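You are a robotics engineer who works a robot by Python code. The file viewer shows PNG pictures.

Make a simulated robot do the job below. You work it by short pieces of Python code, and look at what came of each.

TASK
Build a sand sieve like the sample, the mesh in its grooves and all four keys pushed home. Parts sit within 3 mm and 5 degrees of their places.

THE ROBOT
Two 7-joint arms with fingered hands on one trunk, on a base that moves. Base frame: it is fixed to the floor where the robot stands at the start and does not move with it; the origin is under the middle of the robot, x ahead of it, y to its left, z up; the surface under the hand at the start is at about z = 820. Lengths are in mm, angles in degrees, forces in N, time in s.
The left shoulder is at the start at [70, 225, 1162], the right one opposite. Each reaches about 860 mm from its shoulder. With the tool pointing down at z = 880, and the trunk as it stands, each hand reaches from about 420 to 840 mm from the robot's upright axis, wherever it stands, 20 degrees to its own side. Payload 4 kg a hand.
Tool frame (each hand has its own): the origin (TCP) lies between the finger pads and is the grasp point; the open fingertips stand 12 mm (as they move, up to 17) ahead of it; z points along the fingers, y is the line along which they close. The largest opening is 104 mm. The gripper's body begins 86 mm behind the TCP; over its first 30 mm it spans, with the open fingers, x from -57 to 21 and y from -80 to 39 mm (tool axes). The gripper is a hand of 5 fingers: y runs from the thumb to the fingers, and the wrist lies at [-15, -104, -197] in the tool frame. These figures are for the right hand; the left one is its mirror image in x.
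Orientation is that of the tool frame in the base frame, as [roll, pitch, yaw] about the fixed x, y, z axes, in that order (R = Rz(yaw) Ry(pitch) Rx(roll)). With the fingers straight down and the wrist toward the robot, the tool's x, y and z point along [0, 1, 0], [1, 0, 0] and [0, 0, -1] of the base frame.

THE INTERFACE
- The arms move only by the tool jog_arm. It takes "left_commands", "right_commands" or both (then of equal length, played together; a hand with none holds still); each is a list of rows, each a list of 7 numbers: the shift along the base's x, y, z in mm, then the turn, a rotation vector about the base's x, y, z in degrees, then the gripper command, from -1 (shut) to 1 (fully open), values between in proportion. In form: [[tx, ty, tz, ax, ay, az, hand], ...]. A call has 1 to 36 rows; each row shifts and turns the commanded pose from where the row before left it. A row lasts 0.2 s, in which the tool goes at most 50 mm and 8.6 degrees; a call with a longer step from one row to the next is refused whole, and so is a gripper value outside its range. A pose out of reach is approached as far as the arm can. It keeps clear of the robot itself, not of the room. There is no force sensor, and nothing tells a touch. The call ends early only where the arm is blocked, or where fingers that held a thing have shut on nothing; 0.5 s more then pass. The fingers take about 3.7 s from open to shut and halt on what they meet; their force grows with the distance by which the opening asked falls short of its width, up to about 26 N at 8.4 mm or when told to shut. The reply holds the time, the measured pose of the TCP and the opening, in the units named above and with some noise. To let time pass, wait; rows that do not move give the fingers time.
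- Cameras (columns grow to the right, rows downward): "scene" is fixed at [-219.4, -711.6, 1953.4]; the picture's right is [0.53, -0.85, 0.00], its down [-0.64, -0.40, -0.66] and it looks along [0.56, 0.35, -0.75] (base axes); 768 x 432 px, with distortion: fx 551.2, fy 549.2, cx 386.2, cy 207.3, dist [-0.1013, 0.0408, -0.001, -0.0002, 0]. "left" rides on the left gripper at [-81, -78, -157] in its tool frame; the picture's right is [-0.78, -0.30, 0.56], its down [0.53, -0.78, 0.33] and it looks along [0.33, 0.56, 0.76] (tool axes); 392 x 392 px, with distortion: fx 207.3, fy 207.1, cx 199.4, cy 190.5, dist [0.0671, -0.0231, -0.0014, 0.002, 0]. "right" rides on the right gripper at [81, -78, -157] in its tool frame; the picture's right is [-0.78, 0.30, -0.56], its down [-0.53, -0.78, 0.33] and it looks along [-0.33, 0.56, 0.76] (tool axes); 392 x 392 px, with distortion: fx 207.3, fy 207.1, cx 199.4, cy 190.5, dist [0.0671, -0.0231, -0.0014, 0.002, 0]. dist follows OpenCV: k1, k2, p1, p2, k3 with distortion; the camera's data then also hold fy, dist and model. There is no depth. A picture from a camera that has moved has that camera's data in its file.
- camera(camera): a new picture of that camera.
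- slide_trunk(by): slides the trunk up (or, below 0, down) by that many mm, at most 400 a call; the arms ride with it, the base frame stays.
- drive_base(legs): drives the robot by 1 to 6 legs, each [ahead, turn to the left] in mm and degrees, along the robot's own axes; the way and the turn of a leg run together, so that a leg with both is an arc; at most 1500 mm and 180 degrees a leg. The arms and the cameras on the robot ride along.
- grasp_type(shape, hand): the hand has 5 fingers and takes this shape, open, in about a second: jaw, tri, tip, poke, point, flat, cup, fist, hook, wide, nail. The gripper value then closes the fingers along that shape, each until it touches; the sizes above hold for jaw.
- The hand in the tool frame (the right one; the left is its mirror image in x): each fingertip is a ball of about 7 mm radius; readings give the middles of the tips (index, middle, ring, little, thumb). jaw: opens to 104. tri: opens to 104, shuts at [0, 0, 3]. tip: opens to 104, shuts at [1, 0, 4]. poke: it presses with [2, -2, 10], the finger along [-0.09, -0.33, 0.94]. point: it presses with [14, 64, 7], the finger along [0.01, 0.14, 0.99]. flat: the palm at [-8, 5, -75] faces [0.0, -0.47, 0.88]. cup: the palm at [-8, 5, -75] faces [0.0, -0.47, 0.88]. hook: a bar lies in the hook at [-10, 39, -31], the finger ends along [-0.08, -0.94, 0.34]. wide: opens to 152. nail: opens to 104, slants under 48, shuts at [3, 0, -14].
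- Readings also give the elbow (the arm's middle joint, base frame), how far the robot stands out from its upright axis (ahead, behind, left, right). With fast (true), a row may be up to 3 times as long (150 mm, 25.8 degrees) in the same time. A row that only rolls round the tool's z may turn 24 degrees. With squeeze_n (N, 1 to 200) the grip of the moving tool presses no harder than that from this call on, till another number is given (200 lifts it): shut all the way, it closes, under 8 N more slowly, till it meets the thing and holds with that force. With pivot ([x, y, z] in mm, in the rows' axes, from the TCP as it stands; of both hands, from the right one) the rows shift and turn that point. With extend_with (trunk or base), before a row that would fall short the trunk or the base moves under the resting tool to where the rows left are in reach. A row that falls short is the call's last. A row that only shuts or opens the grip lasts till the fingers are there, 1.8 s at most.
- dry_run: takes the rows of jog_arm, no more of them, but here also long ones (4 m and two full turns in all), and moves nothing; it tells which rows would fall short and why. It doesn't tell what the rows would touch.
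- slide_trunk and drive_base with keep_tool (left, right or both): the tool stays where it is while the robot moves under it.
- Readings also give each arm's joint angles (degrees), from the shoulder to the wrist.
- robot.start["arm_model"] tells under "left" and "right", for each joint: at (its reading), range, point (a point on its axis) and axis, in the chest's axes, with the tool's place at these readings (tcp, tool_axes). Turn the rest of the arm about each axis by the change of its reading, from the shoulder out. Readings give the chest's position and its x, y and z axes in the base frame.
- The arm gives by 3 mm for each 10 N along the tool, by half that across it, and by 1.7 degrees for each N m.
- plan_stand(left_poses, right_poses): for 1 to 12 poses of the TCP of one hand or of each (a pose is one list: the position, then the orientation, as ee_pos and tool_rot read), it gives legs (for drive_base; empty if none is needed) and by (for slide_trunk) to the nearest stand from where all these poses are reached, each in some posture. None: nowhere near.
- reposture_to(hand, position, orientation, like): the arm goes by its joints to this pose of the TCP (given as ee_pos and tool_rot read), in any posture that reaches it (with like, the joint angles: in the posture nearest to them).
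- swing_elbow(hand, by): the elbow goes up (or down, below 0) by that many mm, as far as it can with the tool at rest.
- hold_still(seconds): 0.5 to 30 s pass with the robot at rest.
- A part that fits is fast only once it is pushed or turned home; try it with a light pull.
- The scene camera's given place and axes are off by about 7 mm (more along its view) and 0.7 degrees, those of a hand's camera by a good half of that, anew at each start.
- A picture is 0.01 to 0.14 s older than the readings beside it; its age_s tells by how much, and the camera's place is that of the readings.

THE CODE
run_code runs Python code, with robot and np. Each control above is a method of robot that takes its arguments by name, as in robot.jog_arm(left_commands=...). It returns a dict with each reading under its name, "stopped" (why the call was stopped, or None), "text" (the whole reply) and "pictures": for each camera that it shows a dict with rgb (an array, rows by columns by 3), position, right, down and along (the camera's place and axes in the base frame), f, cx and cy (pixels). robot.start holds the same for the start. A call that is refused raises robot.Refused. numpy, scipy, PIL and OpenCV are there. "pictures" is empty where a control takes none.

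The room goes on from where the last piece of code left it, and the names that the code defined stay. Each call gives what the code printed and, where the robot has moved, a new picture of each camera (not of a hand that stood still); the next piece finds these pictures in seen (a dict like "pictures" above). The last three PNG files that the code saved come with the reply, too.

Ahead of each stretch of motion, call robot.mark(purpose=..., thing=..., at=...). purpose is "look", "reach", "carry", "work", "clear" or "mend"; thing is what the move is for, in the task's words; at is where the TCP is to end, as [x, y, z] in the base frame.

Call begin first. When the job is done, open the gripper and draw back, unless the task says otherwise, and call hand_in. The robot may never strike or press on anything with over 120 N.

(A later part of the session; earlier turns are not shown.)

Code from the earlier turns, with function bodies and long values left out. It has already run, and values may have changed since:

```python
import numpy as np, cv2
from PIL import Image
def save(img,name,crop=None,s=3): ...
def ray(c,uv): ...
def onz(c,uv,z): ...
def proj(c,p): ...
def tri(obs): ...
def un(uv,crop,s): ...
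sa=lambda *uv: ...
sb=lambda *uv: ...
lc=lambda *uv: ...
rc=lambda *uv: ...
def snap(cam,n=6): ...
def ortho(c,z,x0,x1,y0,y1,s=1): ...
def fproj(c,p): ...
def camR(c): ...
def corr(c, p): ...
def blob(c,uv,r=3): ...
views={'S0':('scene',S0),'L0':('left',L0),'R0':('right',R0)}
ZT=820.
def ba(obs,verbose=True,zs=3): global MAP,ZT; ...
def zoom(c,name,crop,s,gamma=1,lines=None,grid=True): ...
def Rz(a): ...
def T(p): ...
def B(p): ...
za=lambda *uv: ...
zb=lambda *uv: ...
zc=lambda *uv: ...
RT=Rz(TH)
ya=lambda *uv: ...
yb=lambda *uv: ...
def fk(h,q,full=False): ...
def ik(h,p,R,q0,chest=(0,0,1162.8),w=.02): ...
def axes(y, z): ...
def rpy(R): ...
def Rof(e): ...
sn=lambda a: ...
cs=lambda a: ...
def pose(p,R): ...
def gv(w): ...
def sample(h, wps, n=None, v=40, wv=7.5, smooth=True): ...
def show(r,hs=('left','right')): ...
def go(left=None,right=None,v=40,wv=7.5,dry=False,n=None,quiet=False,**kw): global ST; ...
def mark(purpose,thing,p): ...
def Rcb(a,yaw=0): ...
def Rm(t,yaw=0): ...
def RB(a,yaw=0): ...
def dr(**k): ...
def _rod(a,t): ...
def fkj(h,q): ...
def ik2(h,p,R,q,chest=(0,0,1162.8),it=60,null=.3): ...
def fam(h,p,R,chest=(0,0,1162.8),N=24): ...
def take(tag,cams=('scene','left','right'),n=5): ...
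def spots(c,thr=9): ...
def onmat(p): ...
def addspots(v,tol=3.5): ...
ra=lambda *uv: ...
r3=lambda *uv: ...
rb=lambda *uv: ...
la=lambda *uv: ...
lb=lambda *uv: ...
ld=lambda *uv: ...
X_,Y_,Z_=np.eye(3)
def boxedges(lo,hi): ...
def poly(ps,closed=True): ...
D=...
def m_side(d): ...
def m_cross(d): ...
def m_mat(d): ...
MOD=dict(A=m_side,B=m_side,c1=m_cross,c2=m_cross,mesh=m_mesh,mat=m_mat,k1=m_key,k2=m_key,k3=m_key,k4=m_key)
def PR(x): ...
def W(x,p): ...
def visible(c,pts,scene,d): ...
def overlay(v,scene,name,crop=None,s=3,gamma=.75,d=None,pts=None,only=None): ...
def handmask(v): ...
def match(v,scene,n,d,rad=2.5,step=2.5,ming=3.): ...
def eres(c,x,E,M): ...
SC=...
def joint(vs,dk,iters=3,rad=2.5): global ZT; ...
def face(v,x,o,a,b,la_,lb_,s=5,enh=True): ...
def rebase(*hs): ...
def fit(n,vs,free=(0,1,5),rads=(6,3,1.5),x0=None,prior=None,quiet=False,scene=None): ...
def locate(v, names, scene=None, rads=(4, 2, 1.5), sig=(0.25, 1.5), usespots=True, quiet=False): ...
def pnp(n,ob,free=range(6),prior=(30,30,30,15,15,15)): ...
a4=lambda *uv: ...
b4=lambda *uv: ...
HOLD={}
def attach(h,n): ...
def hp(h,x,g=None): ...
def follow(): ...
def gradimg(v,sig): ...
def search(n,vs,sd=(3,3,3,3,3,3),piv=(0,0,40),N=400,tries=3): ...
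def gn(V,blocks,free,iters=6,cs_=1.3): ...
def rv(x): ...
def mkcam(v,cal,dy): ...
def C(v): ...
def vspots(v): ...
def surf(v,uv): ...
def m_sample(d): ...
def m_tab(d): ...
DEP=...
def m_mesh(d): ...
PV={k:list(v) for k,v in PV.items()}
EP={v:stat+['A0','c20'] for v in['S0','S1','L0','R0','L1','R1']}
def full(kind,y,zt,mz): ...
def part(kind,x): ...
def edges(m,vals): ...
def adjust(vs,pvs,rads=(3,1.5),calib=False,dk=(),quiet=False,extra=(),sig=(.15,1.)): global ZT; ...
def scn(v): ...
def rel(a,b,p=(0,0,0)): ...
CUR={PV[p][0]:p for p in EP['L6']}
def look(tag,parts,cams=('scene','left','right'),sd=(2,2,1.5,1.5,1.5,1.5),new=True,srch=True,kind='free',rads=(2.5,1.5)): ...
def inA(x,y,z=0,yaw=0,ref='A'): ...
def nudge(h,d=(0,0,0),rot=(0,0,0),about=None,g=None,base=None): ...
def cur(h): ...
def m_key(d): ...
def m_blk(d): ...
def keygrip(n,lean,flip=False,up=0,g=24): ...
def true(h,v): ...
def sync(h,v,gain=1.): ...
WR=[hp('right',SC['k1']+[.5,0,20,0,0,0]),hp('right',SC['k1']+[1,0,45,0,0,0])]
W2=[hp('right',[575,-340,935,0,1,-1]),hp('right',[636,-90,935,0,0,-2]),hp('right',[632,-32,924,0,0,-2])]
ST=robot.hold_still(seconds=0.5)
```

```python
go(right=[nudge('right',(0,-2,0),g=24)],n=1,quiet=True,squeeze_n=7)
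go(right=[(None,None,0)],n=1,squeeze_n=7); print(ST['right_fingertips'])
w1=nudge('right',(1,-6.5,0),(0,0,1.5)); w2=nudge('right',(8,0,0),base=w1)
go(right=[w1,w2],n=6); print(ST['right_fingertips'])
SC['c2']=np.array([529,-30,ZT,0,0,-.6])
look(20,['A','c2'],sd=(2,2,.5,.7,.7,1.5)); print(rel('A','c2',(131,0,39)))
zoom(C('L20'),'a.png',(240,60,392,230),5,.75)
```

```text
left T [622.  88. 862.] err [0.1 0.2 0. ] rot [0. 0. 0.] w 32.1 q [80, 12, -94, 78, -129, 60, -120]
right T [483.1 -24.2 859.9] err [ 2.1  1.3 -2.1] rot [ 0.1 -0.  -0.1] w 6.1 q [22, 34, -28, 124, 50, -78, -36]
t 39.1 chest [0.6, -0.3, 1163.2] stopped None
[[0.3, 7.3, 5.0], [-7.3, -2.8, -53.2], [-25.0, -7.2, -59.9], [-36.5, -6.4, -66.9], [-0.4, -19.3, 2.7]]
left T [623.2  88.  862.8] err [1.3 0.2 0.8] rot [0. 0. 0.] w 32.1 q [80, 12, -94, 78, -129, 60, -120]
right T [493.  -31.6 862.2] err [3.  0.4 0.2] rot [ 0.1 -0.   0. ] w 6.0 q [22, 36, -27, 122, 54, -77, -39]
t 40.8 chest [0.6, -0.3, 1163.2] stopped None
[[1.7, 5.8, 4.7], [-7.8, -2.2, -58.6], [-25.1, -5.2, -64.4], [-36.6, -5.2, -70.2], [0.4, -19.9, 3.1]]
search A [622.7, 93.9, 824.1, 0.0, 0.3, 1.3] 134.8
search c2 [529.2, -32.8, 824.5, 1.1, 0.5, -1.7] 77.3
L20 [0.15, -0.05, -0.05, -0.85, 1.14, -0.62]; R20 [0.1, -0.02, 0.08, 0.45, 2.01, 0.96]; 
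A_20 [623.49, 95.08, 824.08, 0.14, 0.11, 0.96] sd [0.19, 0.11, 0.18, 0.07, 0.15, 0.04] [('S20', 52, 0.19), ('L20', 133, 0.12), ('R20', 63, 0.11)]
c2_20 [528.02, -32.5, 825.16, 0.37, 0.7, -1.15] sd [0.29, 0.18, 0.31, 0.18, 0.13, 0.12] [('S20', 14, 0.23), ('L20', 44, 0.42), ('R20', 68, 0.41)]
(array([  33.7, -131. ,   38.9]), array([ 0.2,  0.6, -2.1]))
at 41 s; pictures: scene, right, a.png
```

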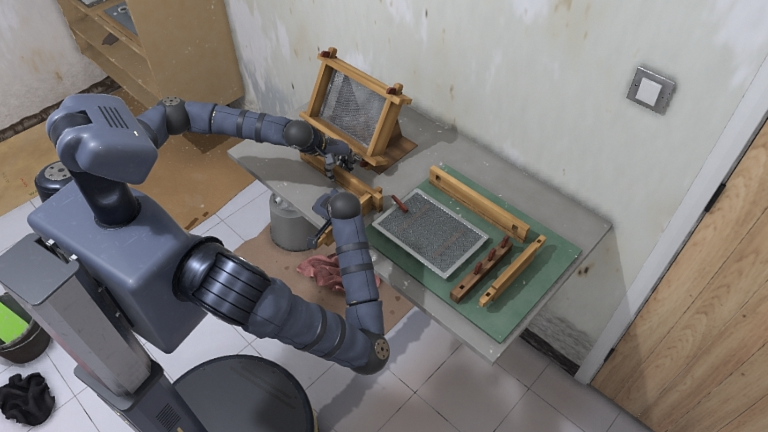

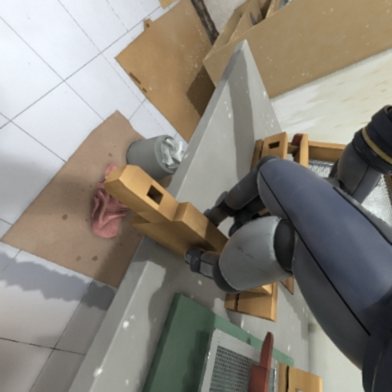

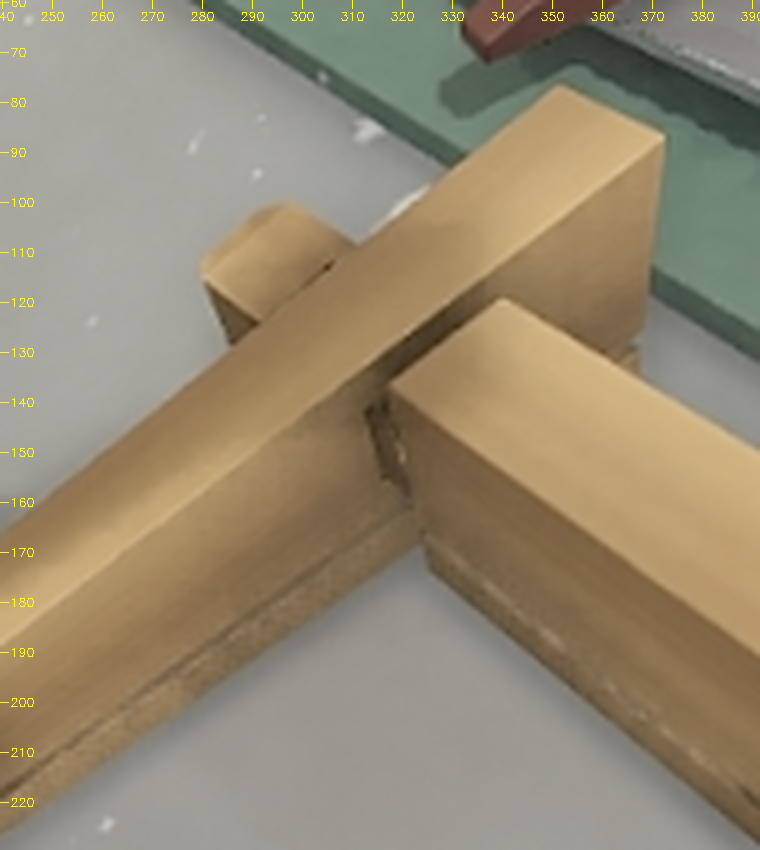

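```python
SC['c2']=np.array([529,-38,ZT,0,0,3.5])
look(20,['A','c2'],new=False,srch=['c2'],sd=(2,2,.5,.7,.7,1.5)); print(rel('A','c2',(131,0,39)))
overlay('R20',SC,'a.png',(90,140,290,330),5)
```

```text
search c2 [529.8, -36.6, 823.5, 0.7, 0.3, 2.2] 143.5
L20 [0.12, 0.01, -0.08, -0.64, 1.25, -0.56]; R20 [0.08, -0.02, 0.05, 0.21, 2.01, 1.08]; 
A_20 [623.66, 95.11, 824.03, 0.13, 0.2, 0.95] sd [0.18, 0.11, 0.17, 0.07, 0.15, 0.04] [('S20', 54, 0.22), ('L20', 133, 0.12), ('R20', 64, 0.12)]
c2_20 [528.86, -36.91, 824.26, 0.53, 0.45, 2.36] sd [0.22, 0.13, 0.23, 0.11, 0.09, 0.06] [('S20', 20, 0.21), ('L20', 64, 0.16), ('R20', 157, 0.17)]
(array([  34.2, -127.5,   38.6]), array([0.4, 0.3, 1.4]))
at 41 s; pictures: a.png
```

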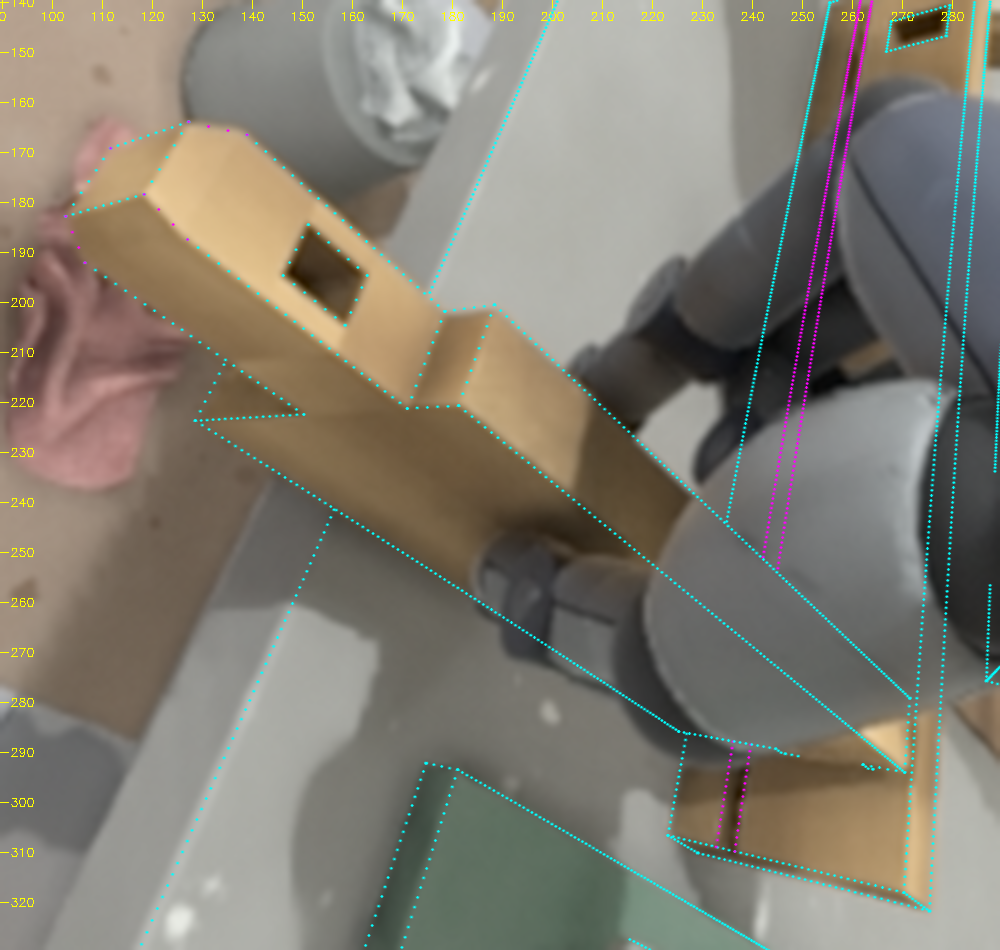

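```python
go(right=[nudge('right',(7,1.5,-.7))],n=4)
SC['c2']=SC['c2']+[7,1,0,0,0,-.5]
look(21,['A','c2'],sd=(2,2,.5,.7,.7,1.5)); print(rel('A','c2',(131,0,39)),ST['right_fingertips'])
zoom(C('L21'),'a.png',(240,60,392,230),5,.75)
```

```text
left T [623.1  88.1 862.9] err [1.2 0.3 0.9] rot [0. 0. 0.] w 32.1 q [80, 12, -94, 78, -129, 60, -120]
right T [498.  -31.6 861.2] err [ 1.  -1.1 -0.1] rot [ 0.1 -0.   0.1] w 5.5 q [23, 35, -27, 120, 54, -77, -39]
t 42.1 chest [0.5, -0.2, 1163.2] stopped None
search A [623.7, 94.2, 824.0, 0.2, 0.5, 1.5] 134.3
search c2 [535.8, -36.4, 823.1, 0.6, -0.3, 1.4] 142.3
L21 [0.15, -0.02, -0.08, -0.82, 1.2, -0.41]; R21 [0.1, -0.09, 0.15, -1.73, 1.71, 0.76]; 
A_21 [624.48, 95.18, 824.06, 0.09, 0.05, 1.24] sd [0.18, 0.13, 0.17, 0.07, 0.15, 0.05] [('S21', 46, 0.2), ('L21', 129, 0.12), ('R21', 57, 0.14)]
c2_21 [534.49, -35.64, 823.88, 0.2, -0.03, 1.48] sd [0.23, 0.12, 0.23, 0.11, 0.08, 0.06] [('S21', 17, 0.18), ('L21', 60, 0.2), ('R21', 161, 0.12)]
(array([  38.2, -128.4,   39.1]), array([ 0.1, -0.1,  0.2])) [[1.6, 8.1, 4.7], [-7.8, -2.2, -58.6], [-25.1, -5.2, -64.4], [-36.6, -5.2, -70.2], [-0.3, -18.4, 3.1]]
at 42 s; pictures: scene, right, a.png
```

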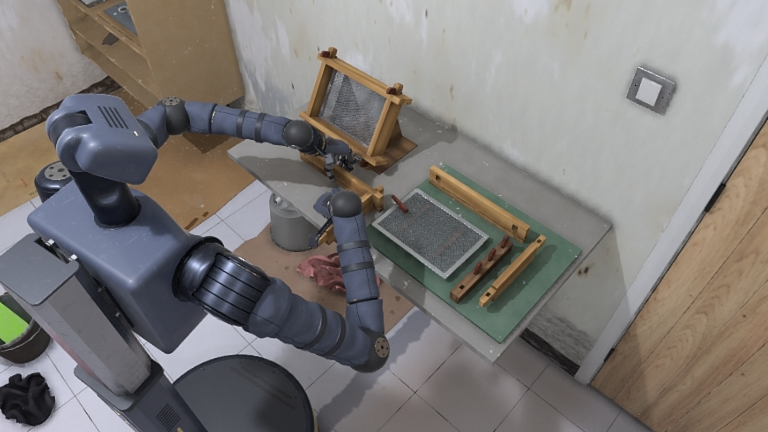

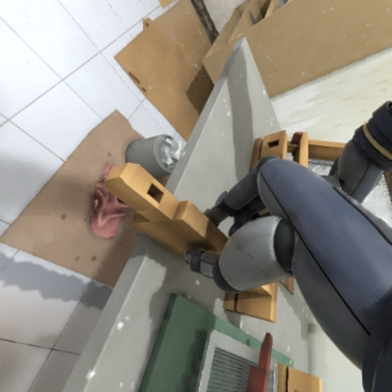

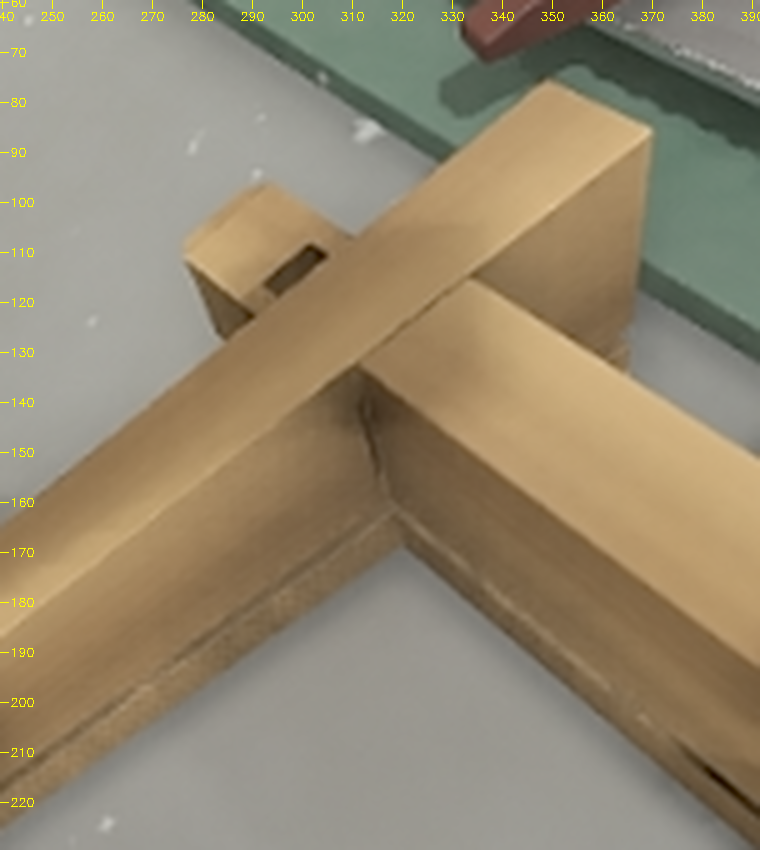

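```python
go(right=[(None,None,38)],n=1); print(ST['right_fingertips'])
look(22,['A','c2'],sd=(1,2,.5,.7,.7,1.5)); print(rel('A','c2',(131,0,39)))
ka=lambda *uv:un(uv,(80,265),10); kb=lambda *uv:un(uv,(290,0),10)
for n,o in dict(tip=[('R18',ka(728,178)),('L18',kb(452,668))],neck=[('R18',ka(540,525)),('L18',kb(1015,272))]).items():
    p,e=tri([(C(v),uv) for v,uv in o]); print(n,T(p),e)
print(T(onz(C('R18'),ka(340,905),871)),T(onz(C('R18'),ka(540,525),871)))
D.update(kl=36.,kp=7.,kq=1.5)
def m_key(d):
    w,t,h,c,s,l,p,q=d['kw'],d['kt']/2,d['kh'],d['kc'],d['ks'],d['kl'],d['kp'],d['kq']; pr=[(0,-l+p),(0,h),(w-c,h),(w,h-c),(w,0),(s,0),(s,-l+p)]; E=[]
    for g in(-1,1): E+=poly([(q,g*(t-q),-l)]+[(x,g*t,z) for x,z in pr]+[(s-d.get('kr',1.5),g*(t-q),-l)],False)
    for x,z in pr[1:5]: E+=poly([(x,-t,z),(x,t,z)],False)
    r=d.get('kr',1.5); E+=poly([(q,-t+q,-l),(s-r,-t+q,-l),(s-r,t-q,-l),(q,t-q,-l)])
    return E,[((0,-t,0),(w,t,h-c)),((0,-t,0),(w-c,t,h)),((0,-t,0),(w-c/2,t,h-c/2)),((0,-t,-l+p),(s,t,0)),((q,-t+q,-l),(s-r,t-q,0)),((q/2,-t+q/2,-l+p/2),(s-r/2,t-q/2,0))],[]
D['kr']=1.5; MOD.update(k1=m_key,k2=m_key,k3=m_key,k4=m_key); DEP[m_key]=['kw','kt','kh','kc','ks','kl','kp','kq','kr']
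```

```text
left T [623.1  88.  862.9] err [1.2 0.2 0.9] rot [0. 0. 0.] w 32.1 q [80, 12, -94, 78, -129, 60, -120]
right T [498.1 -31.8 861. ] err [ 1.1 -1.3 -0.3] rot [ 0.1 -0.   0. ] w 39.5 q [23, 35, -27, 120, 54, -77, -40]
t 43.6 chest [0.5, -0.3, 1163.2] stopped None
[[-0.1, 26.3, 3.5], [-8.0, -3.6, -48.3], [-25.3, -7.2, -56.0], [-35.8, -8.0, -61.8], [-0.1, -27.6, 2.7]]
search A [624.1, 93.3, 824.0, 0.3, 0.2, 1.9] 132.1
search c2 [535.6, -37.9, 823.4, 0.7, -0.1, 2.4] 138.2
L22 [0.14, -0.03, -0.09, -0.82, 1.29, -0.59]; R22 [0.09, -0.07, 0.16, -1.34, 1.78, 0.68]; 
A_22 [624.68, 95.19, 824.03, 0.07, 0.05, 1.29] sd [0.19, 0.14, 0.18, 0.07, 0.15, 0.06] [('S22', 49, 0.23), ('L22', 129, 0.14), ('R22', 52, 0.17)]
c2_22 [534.93, -36.73, 823.78, 0.26, 0.02, 2.24] sd [0.24, 0.13, 0.24, 0.11, 0.08, 0.06] [('S22', 18, 0.18), ('L22', 59, 0.21), ('R22', 159, 0.12)]
(array([  38.3, -127.8,   38.9]), array([ 0.2, -0. ,  1. ]))
tip [661.5 -73.8 868.8] [0.2, 0.2]
neck [ 653.9 -108.   871.7] [0.1, 0.1]
[ 649.4 -138.   871. ] [ 654.2 -108.   871. ]
at 44 s; pictures: scene, right
```

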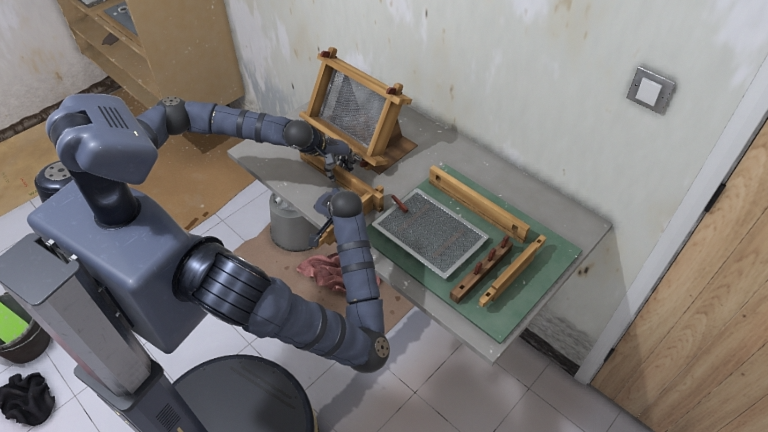

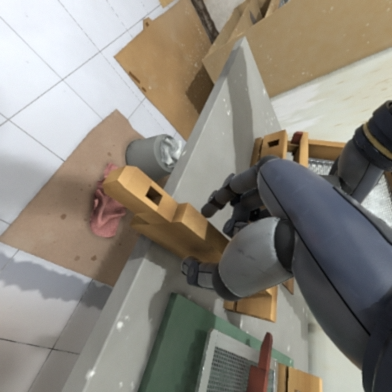

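```python
QK=np.array([[0,1,0],[0,0,-1],[-1,0,0]],float)  # columns: key x,y,z in table axes when lying
def m_keyl(d):
    E,Bx,X=m_key(d); return [(QK@a,QK@b) for a,b in E],[(np.minimum(QK@lo,QK@hi),np.maximum(QK@lo,QK@hi)) for lo,hi in Bx],[]
MOD['kd']=m_keyl; DEP[m_keyl]=DEP[m_key]
PV['kd']=['kd','free',np.array([654,-108,871.3,0,0,-10.5])]; CUR['kd']='kd'
kv=['R18','L18','R22','S22','L22','R19']
for v in kv: EP[v]=[p for p in EP[v] if PV[p][0]!='k1']+['kd']
adjust(kv,['kd'],(2,1.5,1.5),dk=DEP[m_key]); SC['kd']=PV['kd'][2].copy()
overlay('R18',SC,'a.png',(90,270,170,365),9,only=['kd']); overlay('L18',SC,'b.png',(320,10,392,85),10,only=['kd']); overlay('R22',SC,'c.png',(230,320,290,392),11,only=['kd'])
```

```text
{'kw': 17.2, 'kt': 7.9, 'kh': 29.4, 'kc': 5.3, 'ks': 9.3, 'kl': 36.0, 'kp': 8.1, 'kq': 0.6, 'kr': 4.6}
R18 [-0.01, 0.13, 0.09, -0.24, 1.4, -0.4]; L18 [0.11, -0.01, -0.12, -0.77, 1.43, -0.56]; R22 [0.1, -0.06, 0.16, -1.34, 1.79, 0.65]; L22 [0.14, -0.03, -0.09, -0.82, 1.28, -0.59]; R19 [-0.09, 0.03, 0.02, -1.56, 1.37, -0.76]; 
kd [654.54, -108.54, 871.16, -0.18, -1.94, -10.77] sd [0.21, 0.8, 0.16, 0.5, 0.92, 0.45] [('R18', 62, 0.09), ('L18', 46, 0.18), ('R22', 47, 0.1), ('S22', 7, 0.02), ('L22', 46, 0.16), ('R19', 41, 0.11)]
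at 44 s; pictures: a.png, b.png, c.png
```

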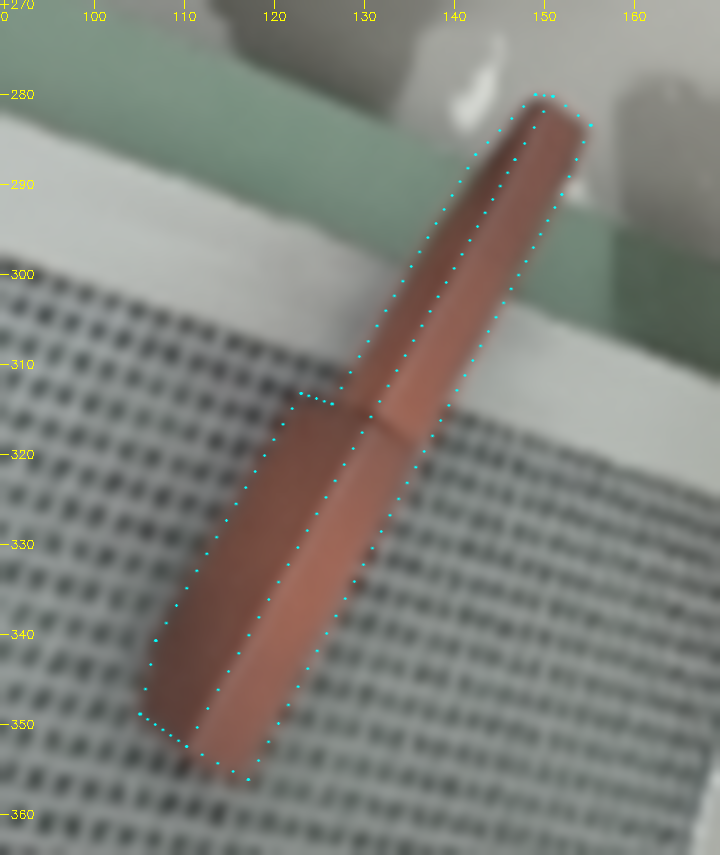

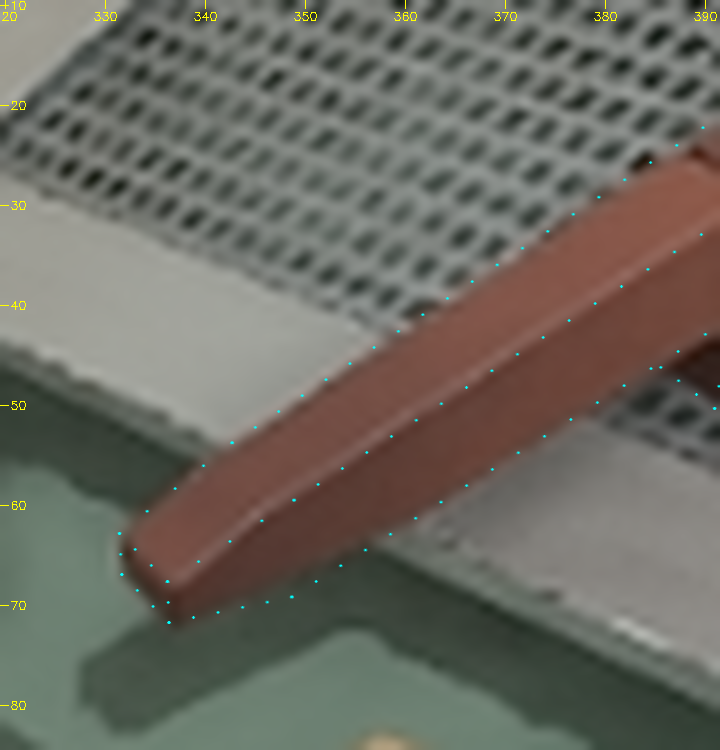

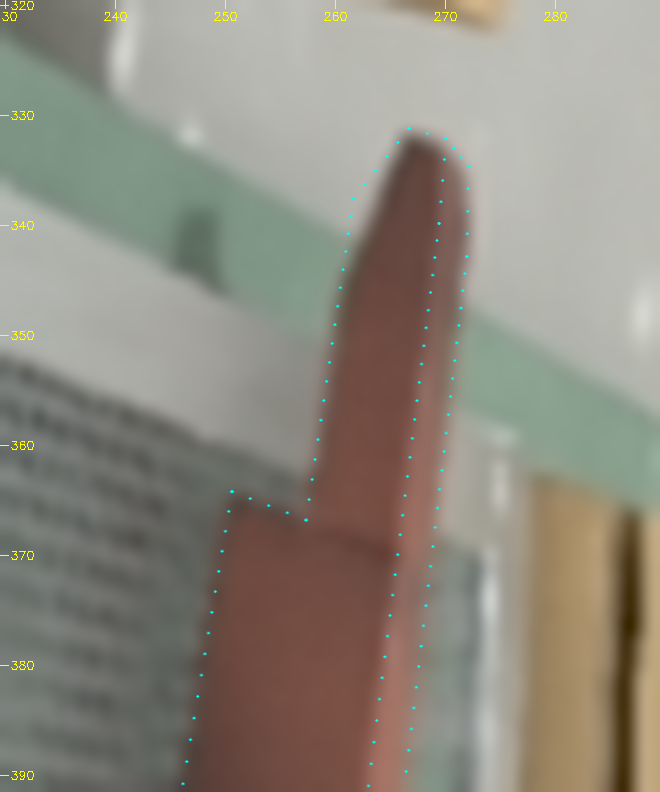

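```python
D.update(kt=7.5,kq=1.,kp=11.,kr=4.3,ks=9.6)
def RL(a,yaw=0): return Rz(yaw)@axes([0,-1,0],[sn(a),0,-cs(a)])
def kdgrip(up=0,g=22):
    x=SC['kd']; c=x[:3]+PR(x)@QK@[7.3,0,17]; R=RB(-31,x[5]); return (c-RT.T@R@[.5,0,3.5]+[0,0,up],R,g)
sync('right','R22',.5); sync('left','L22',.5)
WL=[nudge('left',(0,0,48)),([615,135,920],RL(15),20)]
WR=[nudge('right',(-3,0,50)),([590,-105,925],RB(-20,20),28),kdgrip(24)]
r=go(left=WL,right=WR,dry=True,v=25)
if 'every row' in r['text']:
    mark('mend','fallen key',kdgrip()[0]); go(left=WL,right=WR,v=25)
    look(23,['A','c2'],srch=False); print(rel('A','c2',(131,0,39)),true('right','R23')[0],kdgrip(24)[0],ST['right_fingertips'])
    overlay('L23',SC,'a.png',(120,0,320,160),6); overlay('R23',SC,'b.png',(130,170,260,300),7)
```

```text
17 left hand would fall short: row 10, 11, 12, 13, 14, 15, 16, 17 (row 10: joint 7 at its end (1 is at the shoulder); short by 2.0 mm and 5.0 degrees; another posture of the arm reaches the last pose; with extend_with the robot looks for a place from which the rows are in reach)
left fingertips at the last pose, as now bent (base frame): [[621.0, -18.0, 917.0], [637.0, -21.0, 920.0], [652.0, -24.0, 928.0], [662.0, -29.0, 945.0], [635.0, 25.0, 918.0]]
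right fingertips at the last pose, as now bent (base frame): [[636.0, -271.0, 887.0], [595.0, -290.0, 927.0], [585.0, -306.0, 925.0], [579.0, -317.0, 925.0], [586.0, -251.0, 888.0]]
at 44 s; pictures: scene
```

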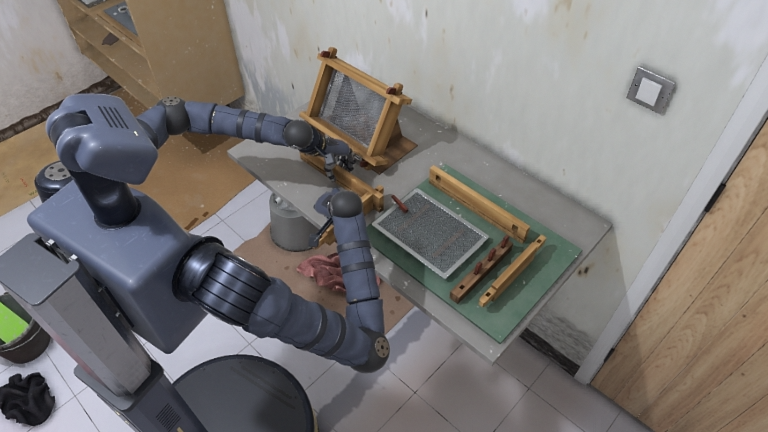

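```python
WL=[nudge('left',(0,0,50)),([615,140,938],RB(55,0),24)]
r=go(left=WL,right=WR,dry=True,v=25)
if 'every row' in r['text']:
    mark('mend','fallen key',kdgrip()[0]); go(left=WL,right=WR,v=25)
    look(23,['A','c2'],srch=False); print(rel('A','c2',(131,0,39)),true('right','R23')[0],kdgrip(24)[0],ST['right_fingertips'])
    overlay('L23',SC,'a.png',(200,100,392,280),6); overlay('R23',SC,'b.png',(130,170,260,300),7)
```

```text
17 every row is in reach
left fingertips at the last pose, as now bent (base frame): [[651.0, -1.0, 941.0], [653.0, 7.0, 927.0], [656.0, 19.0, 915.0], [662.0, 38.0, 910.0], [608.0, 11.0, 936.0]]
right fingertips at the last pose, as now bent (base frame): [[636.0, -271.0, 887.0], [595.0, -290.0, 927.0], [585.0, -306.0, 925.0], [579.0, -317.0, 925.0], [586.0, -251.0, 888.0]]
left T [614.7 141.4 937.9] err [-0.3  1.4 -0.1] rot [-0.  -0.1 -0. ] w 25.1 q [63, 34, -70, 82, -84, 32, -145]
right T [ 650.9 -129.2  889.1] err [-0.3 -1.7 -1.6] rot [ 0.  0. -0.] w 18.8 q [23, 22, 0, 104, 29, -78, 40]
t 47.7 chest [-0.1, -0.1, 1163.9] stopped None
L23 [0.08, -0.03, 0.03, 0.04, -2.81, 0.88]; R23 [0.12, 0.06, 0.13, -0.18, 2.3, 0.78]; 
A_23 [624.41, 94.97, 823.57, 0.01, 0.14, 1.42] sd [0.21, 0.22, 0.52, 0.19, 0.15, 0.09] [('S23', 88, 0.11), ('L23', 80, 0.11), ('R23', 58, 0.11)]
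c2_23 [534.89, -37.0, 824.04, 0.07, 0.06, 2.28] sd [0.13, 0.16, 0.14, 0.15, 0.09, 0.06] [('S23', 64, 0.12), ('L23', 136, 0.06), ('R23', 90, 0.23)]
(array([  38.2, -127.8,   39.4]), array([ 0.1, -0.1,  0.9])) [ 650.7 -126.9  889.9] [ 651.2 -127.5  890.7] [[-0.6, 18.2, 4.6], [-8.2, -3.8, -47.9], [-24.9, -7.4, -55.0], [-37.6, -8.2, -61.1], [0.1, -19.0, 2.4]]
at 48 s; pictures: scene, right, left, a.png, b.png
```

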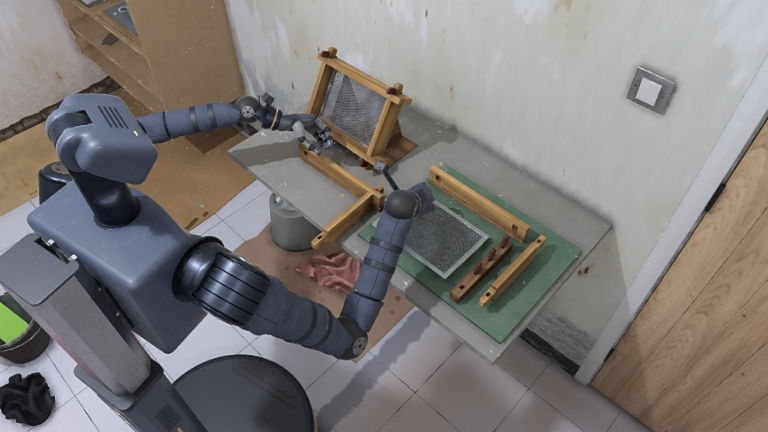

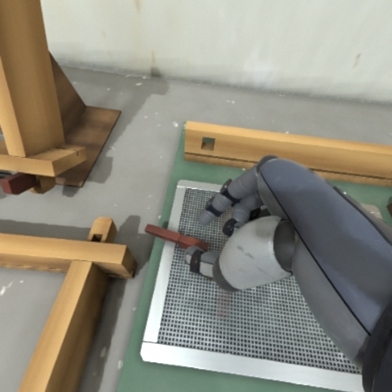

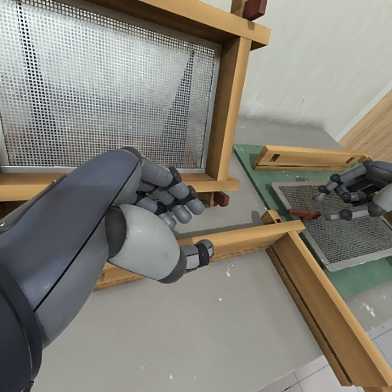

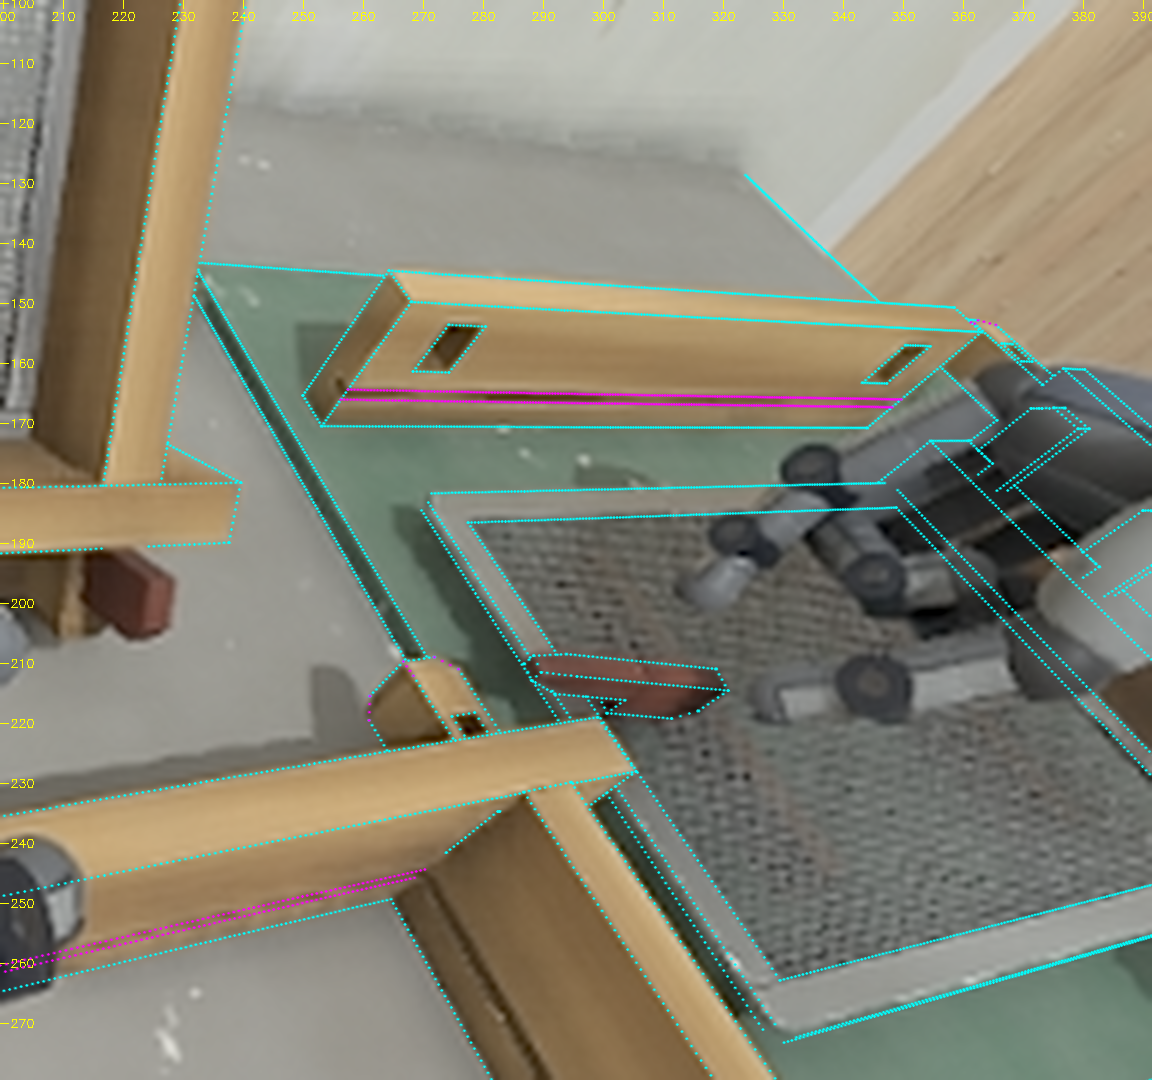

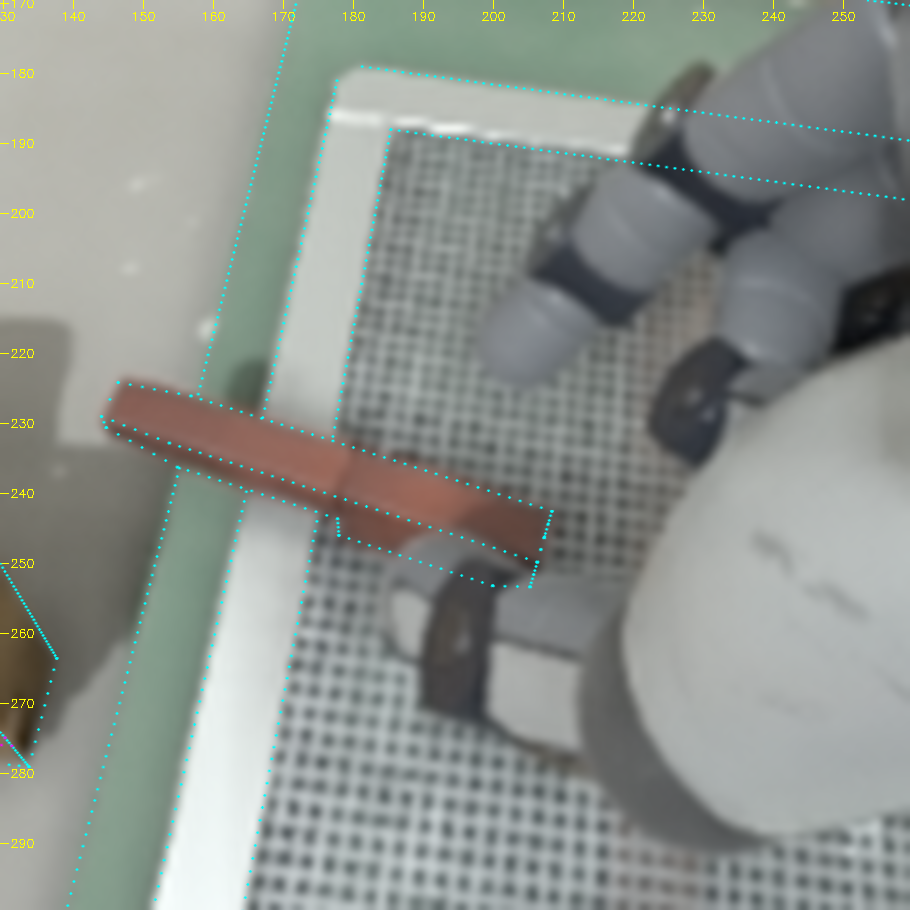

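```python
p,R=true('right','R23'); ft=B(p)+np.array(ST['right_fingertips'])[[0,4]]@R.T
def tipov(v,name,crop,s,ft):
    zoom(C(v),name,crop,s,.7); img=np.array(Image.open(name)); c=C(v)
    for f in ft:
        d=f-c['position']; d/=np.linalg.norm(d); a=np.cross(d,Z_); a/=np.linalg.norm(a); b=np.cross(d,a); t=np.linspace(0,6.28,40)[:,None]
        for q in (fproj(c,f+7*(a*np.cos(t)+b*np.sin(t)))-crop[:2]+.5)*s-.5: cv2.circle(img,(int(q[0]),int(q[1])),1,(0,255,255),-1)
    Image.fromarray(img).save(name)
tipov('L23','a.png',(295,175,355,230),14,ft); tipov('R23','b.png',(175,200,235,275),11,ft)
```

```text
at 48 s; pictures: a.png, b.png
```

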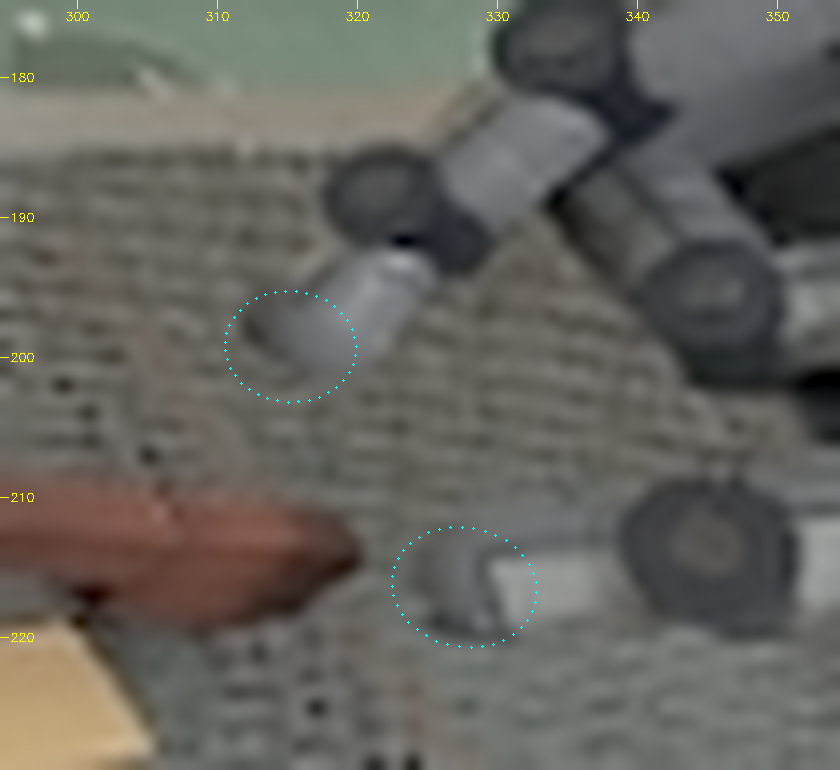

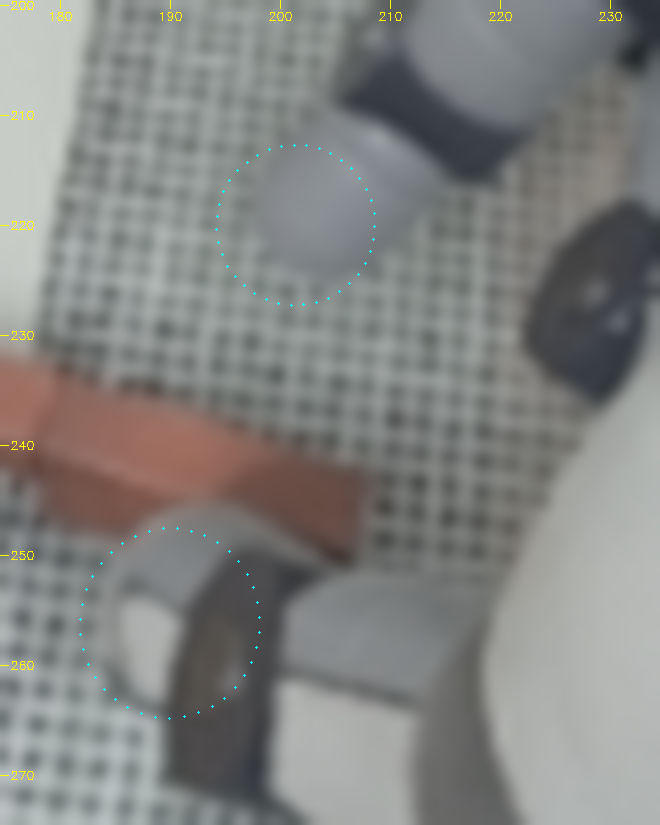

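```python
go(right=[nudge('right',(.3,-.3,-23.5),g=14)],n=5)
look(24,['kd'],srch=False); print(true('right','R24')[0],kdgrip()[0],ST['right_fingertips'])
def tipsin(n,v,Q=np.eye(3),h='right',idx=(0,4)):
    p,R=true(h,v); ft=p+T(np.array(views[v][1]['st'][h+'_fingertips'])[list(idx)]@R.T); return (ft-SC[n][:3])@PR(SC[n])@Q
print(tipsin('kd','R24',QK))
```

```text
left T [614.8 141.4 937.8] err [-0.2  1.4 -0.2] rot [-0.  -0.1 -0.1] w 25.1 q [63, 34, -70, 82, -85, 32, -145]
right T [ 651.1 -129.3  867. ] err [-0.4 -1.5 -0.2] rot [-0.1 -0.2  0.1] w 11.0 q [20, 21, 0, 102, 28, -75, 39]
t 48.9 chest [0.1, 0.2, 1163.9] stopped None
L24 [0.12, -0.01, 0.03, -0.04, -3.09, 1.12]; R24 [0.02, -0.03, -0.11, 0.17, 1.21, 2.65]; 
kd_24 [653.1, -107.77, 873.65, -6.2, -2.31, -13.66] sd [0.48, 0.97, 1.0, 2.89, 1.28, 1.2] [('L24', 20, 0.18), ('R24', 48, 0.1)]
[ 651.2 -128.1  869.7] [ 648.6 -127.2  871. ] [[0.7, 14.1, 4.2], [-9.0, -4.3, -47.8], [-24.9, -7.4, -55.0], [-37.6, -8.2, -61.1], [1.1, -14.6, 2.7]]
[[  9.6  16.6  15.8]
 [  7.3 -11.9  17.9]]
at 49 s; pictures: scene, right
```

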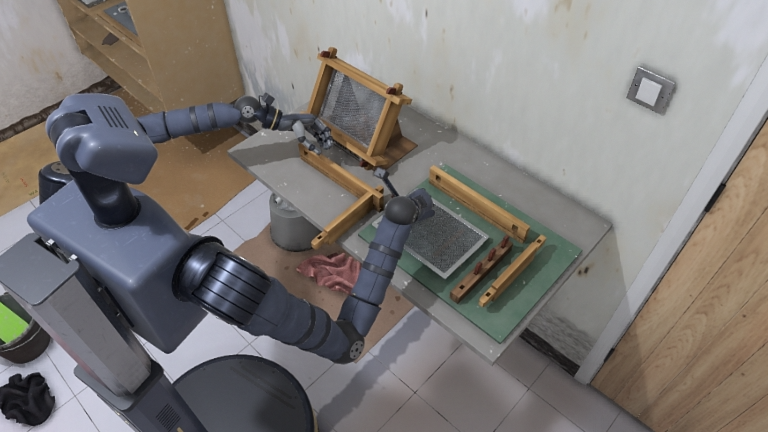

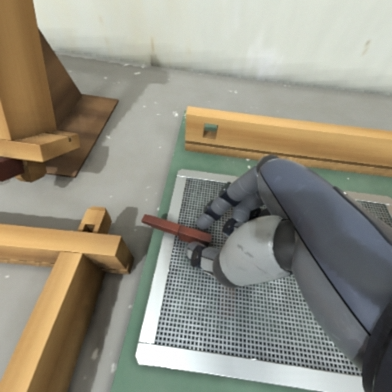

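```python
s2=dict(SC); s2['kd']=PV['kd'][2]
overlay('L24',s2,'a.png',(260,160,392,280),8); overlay('R24',s2,'b.png',(110,160,300,392),4.5)
```

```text
at 49 s; pictures: a.png, b.png
```

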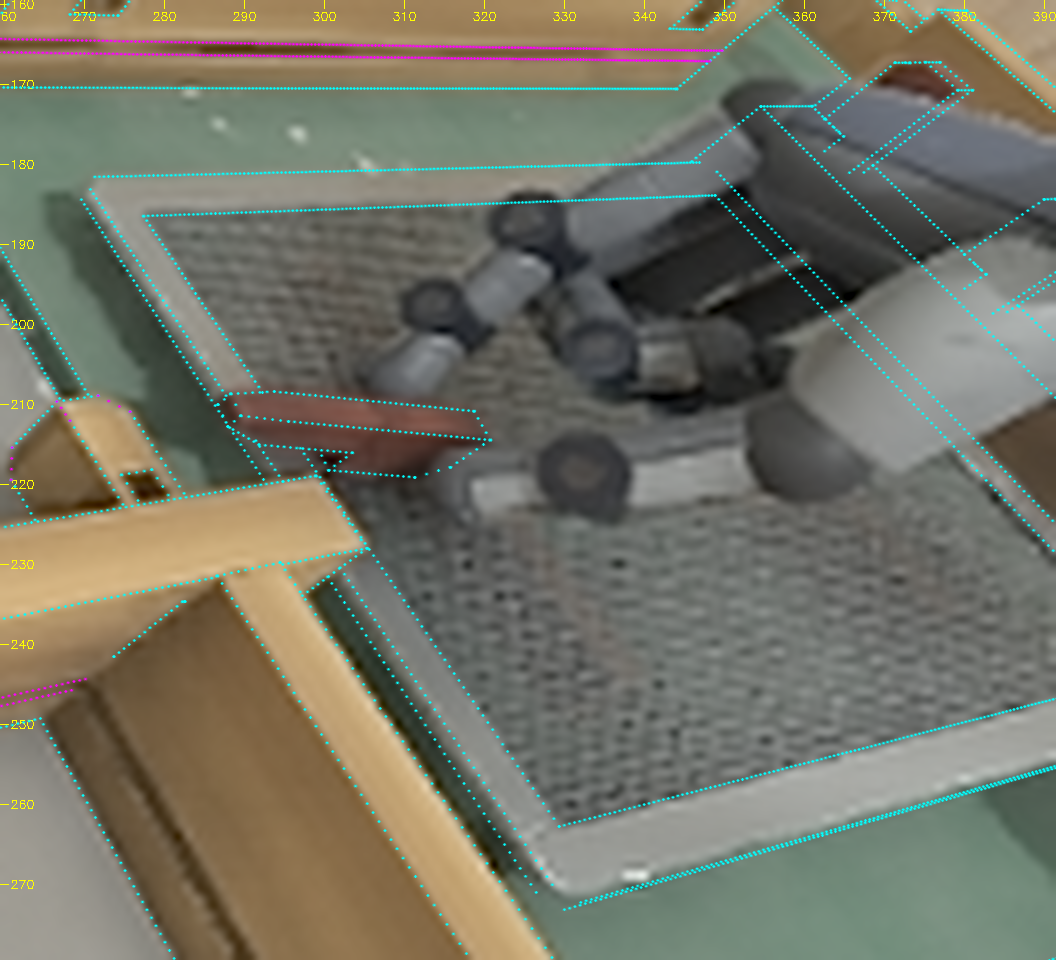

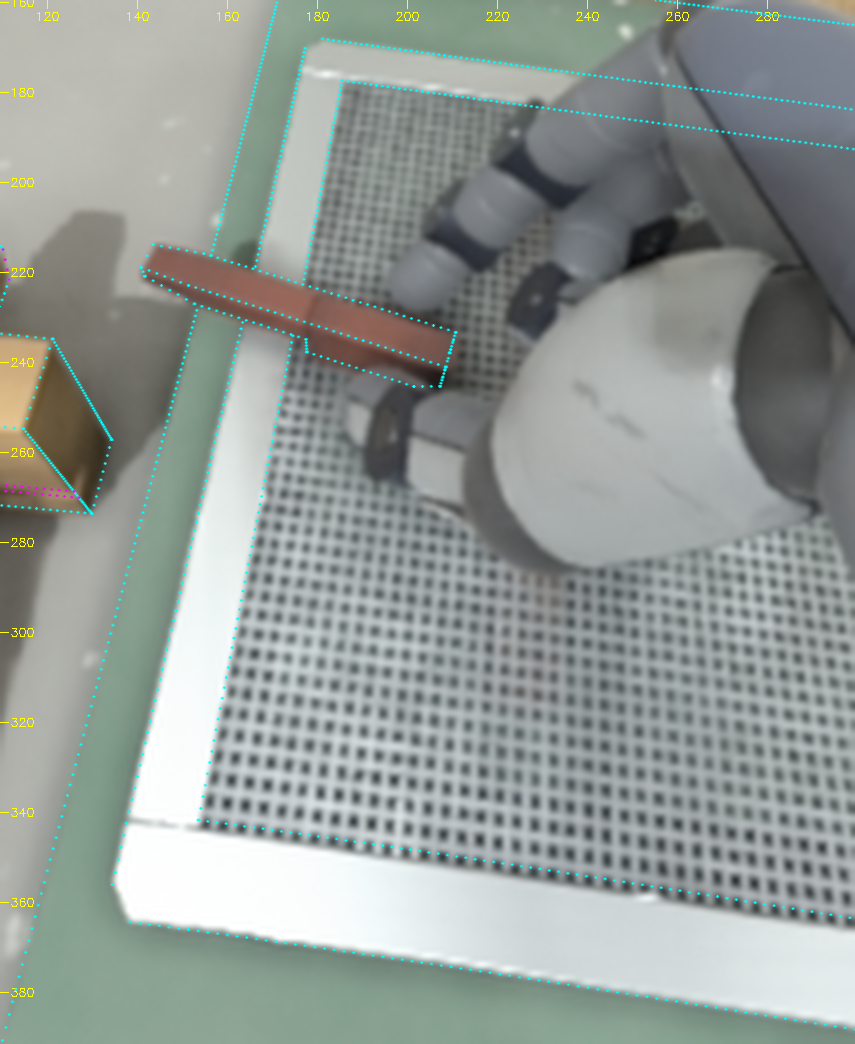

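```python
SC['kd']=PV['kd'][2].copy(); CUR['kd']='kd'; print(tipsin('kd','R24',QK))
go(right=[nudge('right',(0,.3,-3))],n=1,quiet=True,squeeze_n=5)
go(right=[(None,None,0)],n=1,squeeze_n=5)
look(25,[],srch=False); print(ST['right_fingertips'],tipsin('kd','R25',QK))
overlay('L25',SC,'a.png',(275,185,345,240),12); overlay('R25',SC,'b.png',(130,190,240,280),8)
```

```text
[[  5.2  14.4  17.1]
 [  2.9 -14.3  17.5]]
left T [614.7 141.4 937.8] err [-0.3  1.4 -0.2] rot [-0.  -0.1 -0.1] w 25.1 q [63, 34, -70, 82, -85, 32, -145]
right T [ 650.8 -129.6  862.6] err [-0.7 -2.1 -1.6] rot [-0.1 -0.1  0.1] w 0.0 q [20, 21, 0, 102, 28, -75, 39]
t 50.6 chest [0.1, 0.2, 1163.9] stopped None
L25 [0.11, -0.01, 0.02, -0.05, -3.12, 1.07]; R25 [0.08, 0.06, -0.06, -0.1, 1.71, 1.74]; 
[[0.6, 7.8, 5.9], [-9.9, -3.9, -52.4], [-24.8, -6.7, -59.8], [-36.0, -7.6, -66.5], [-0.1, -10.4, 3.1]] [[ 11.9   7.2  16.1]
 [  9.2 -10.9  18.2]]
at 51 s; pictures: scene, right, a.png, b.png
```

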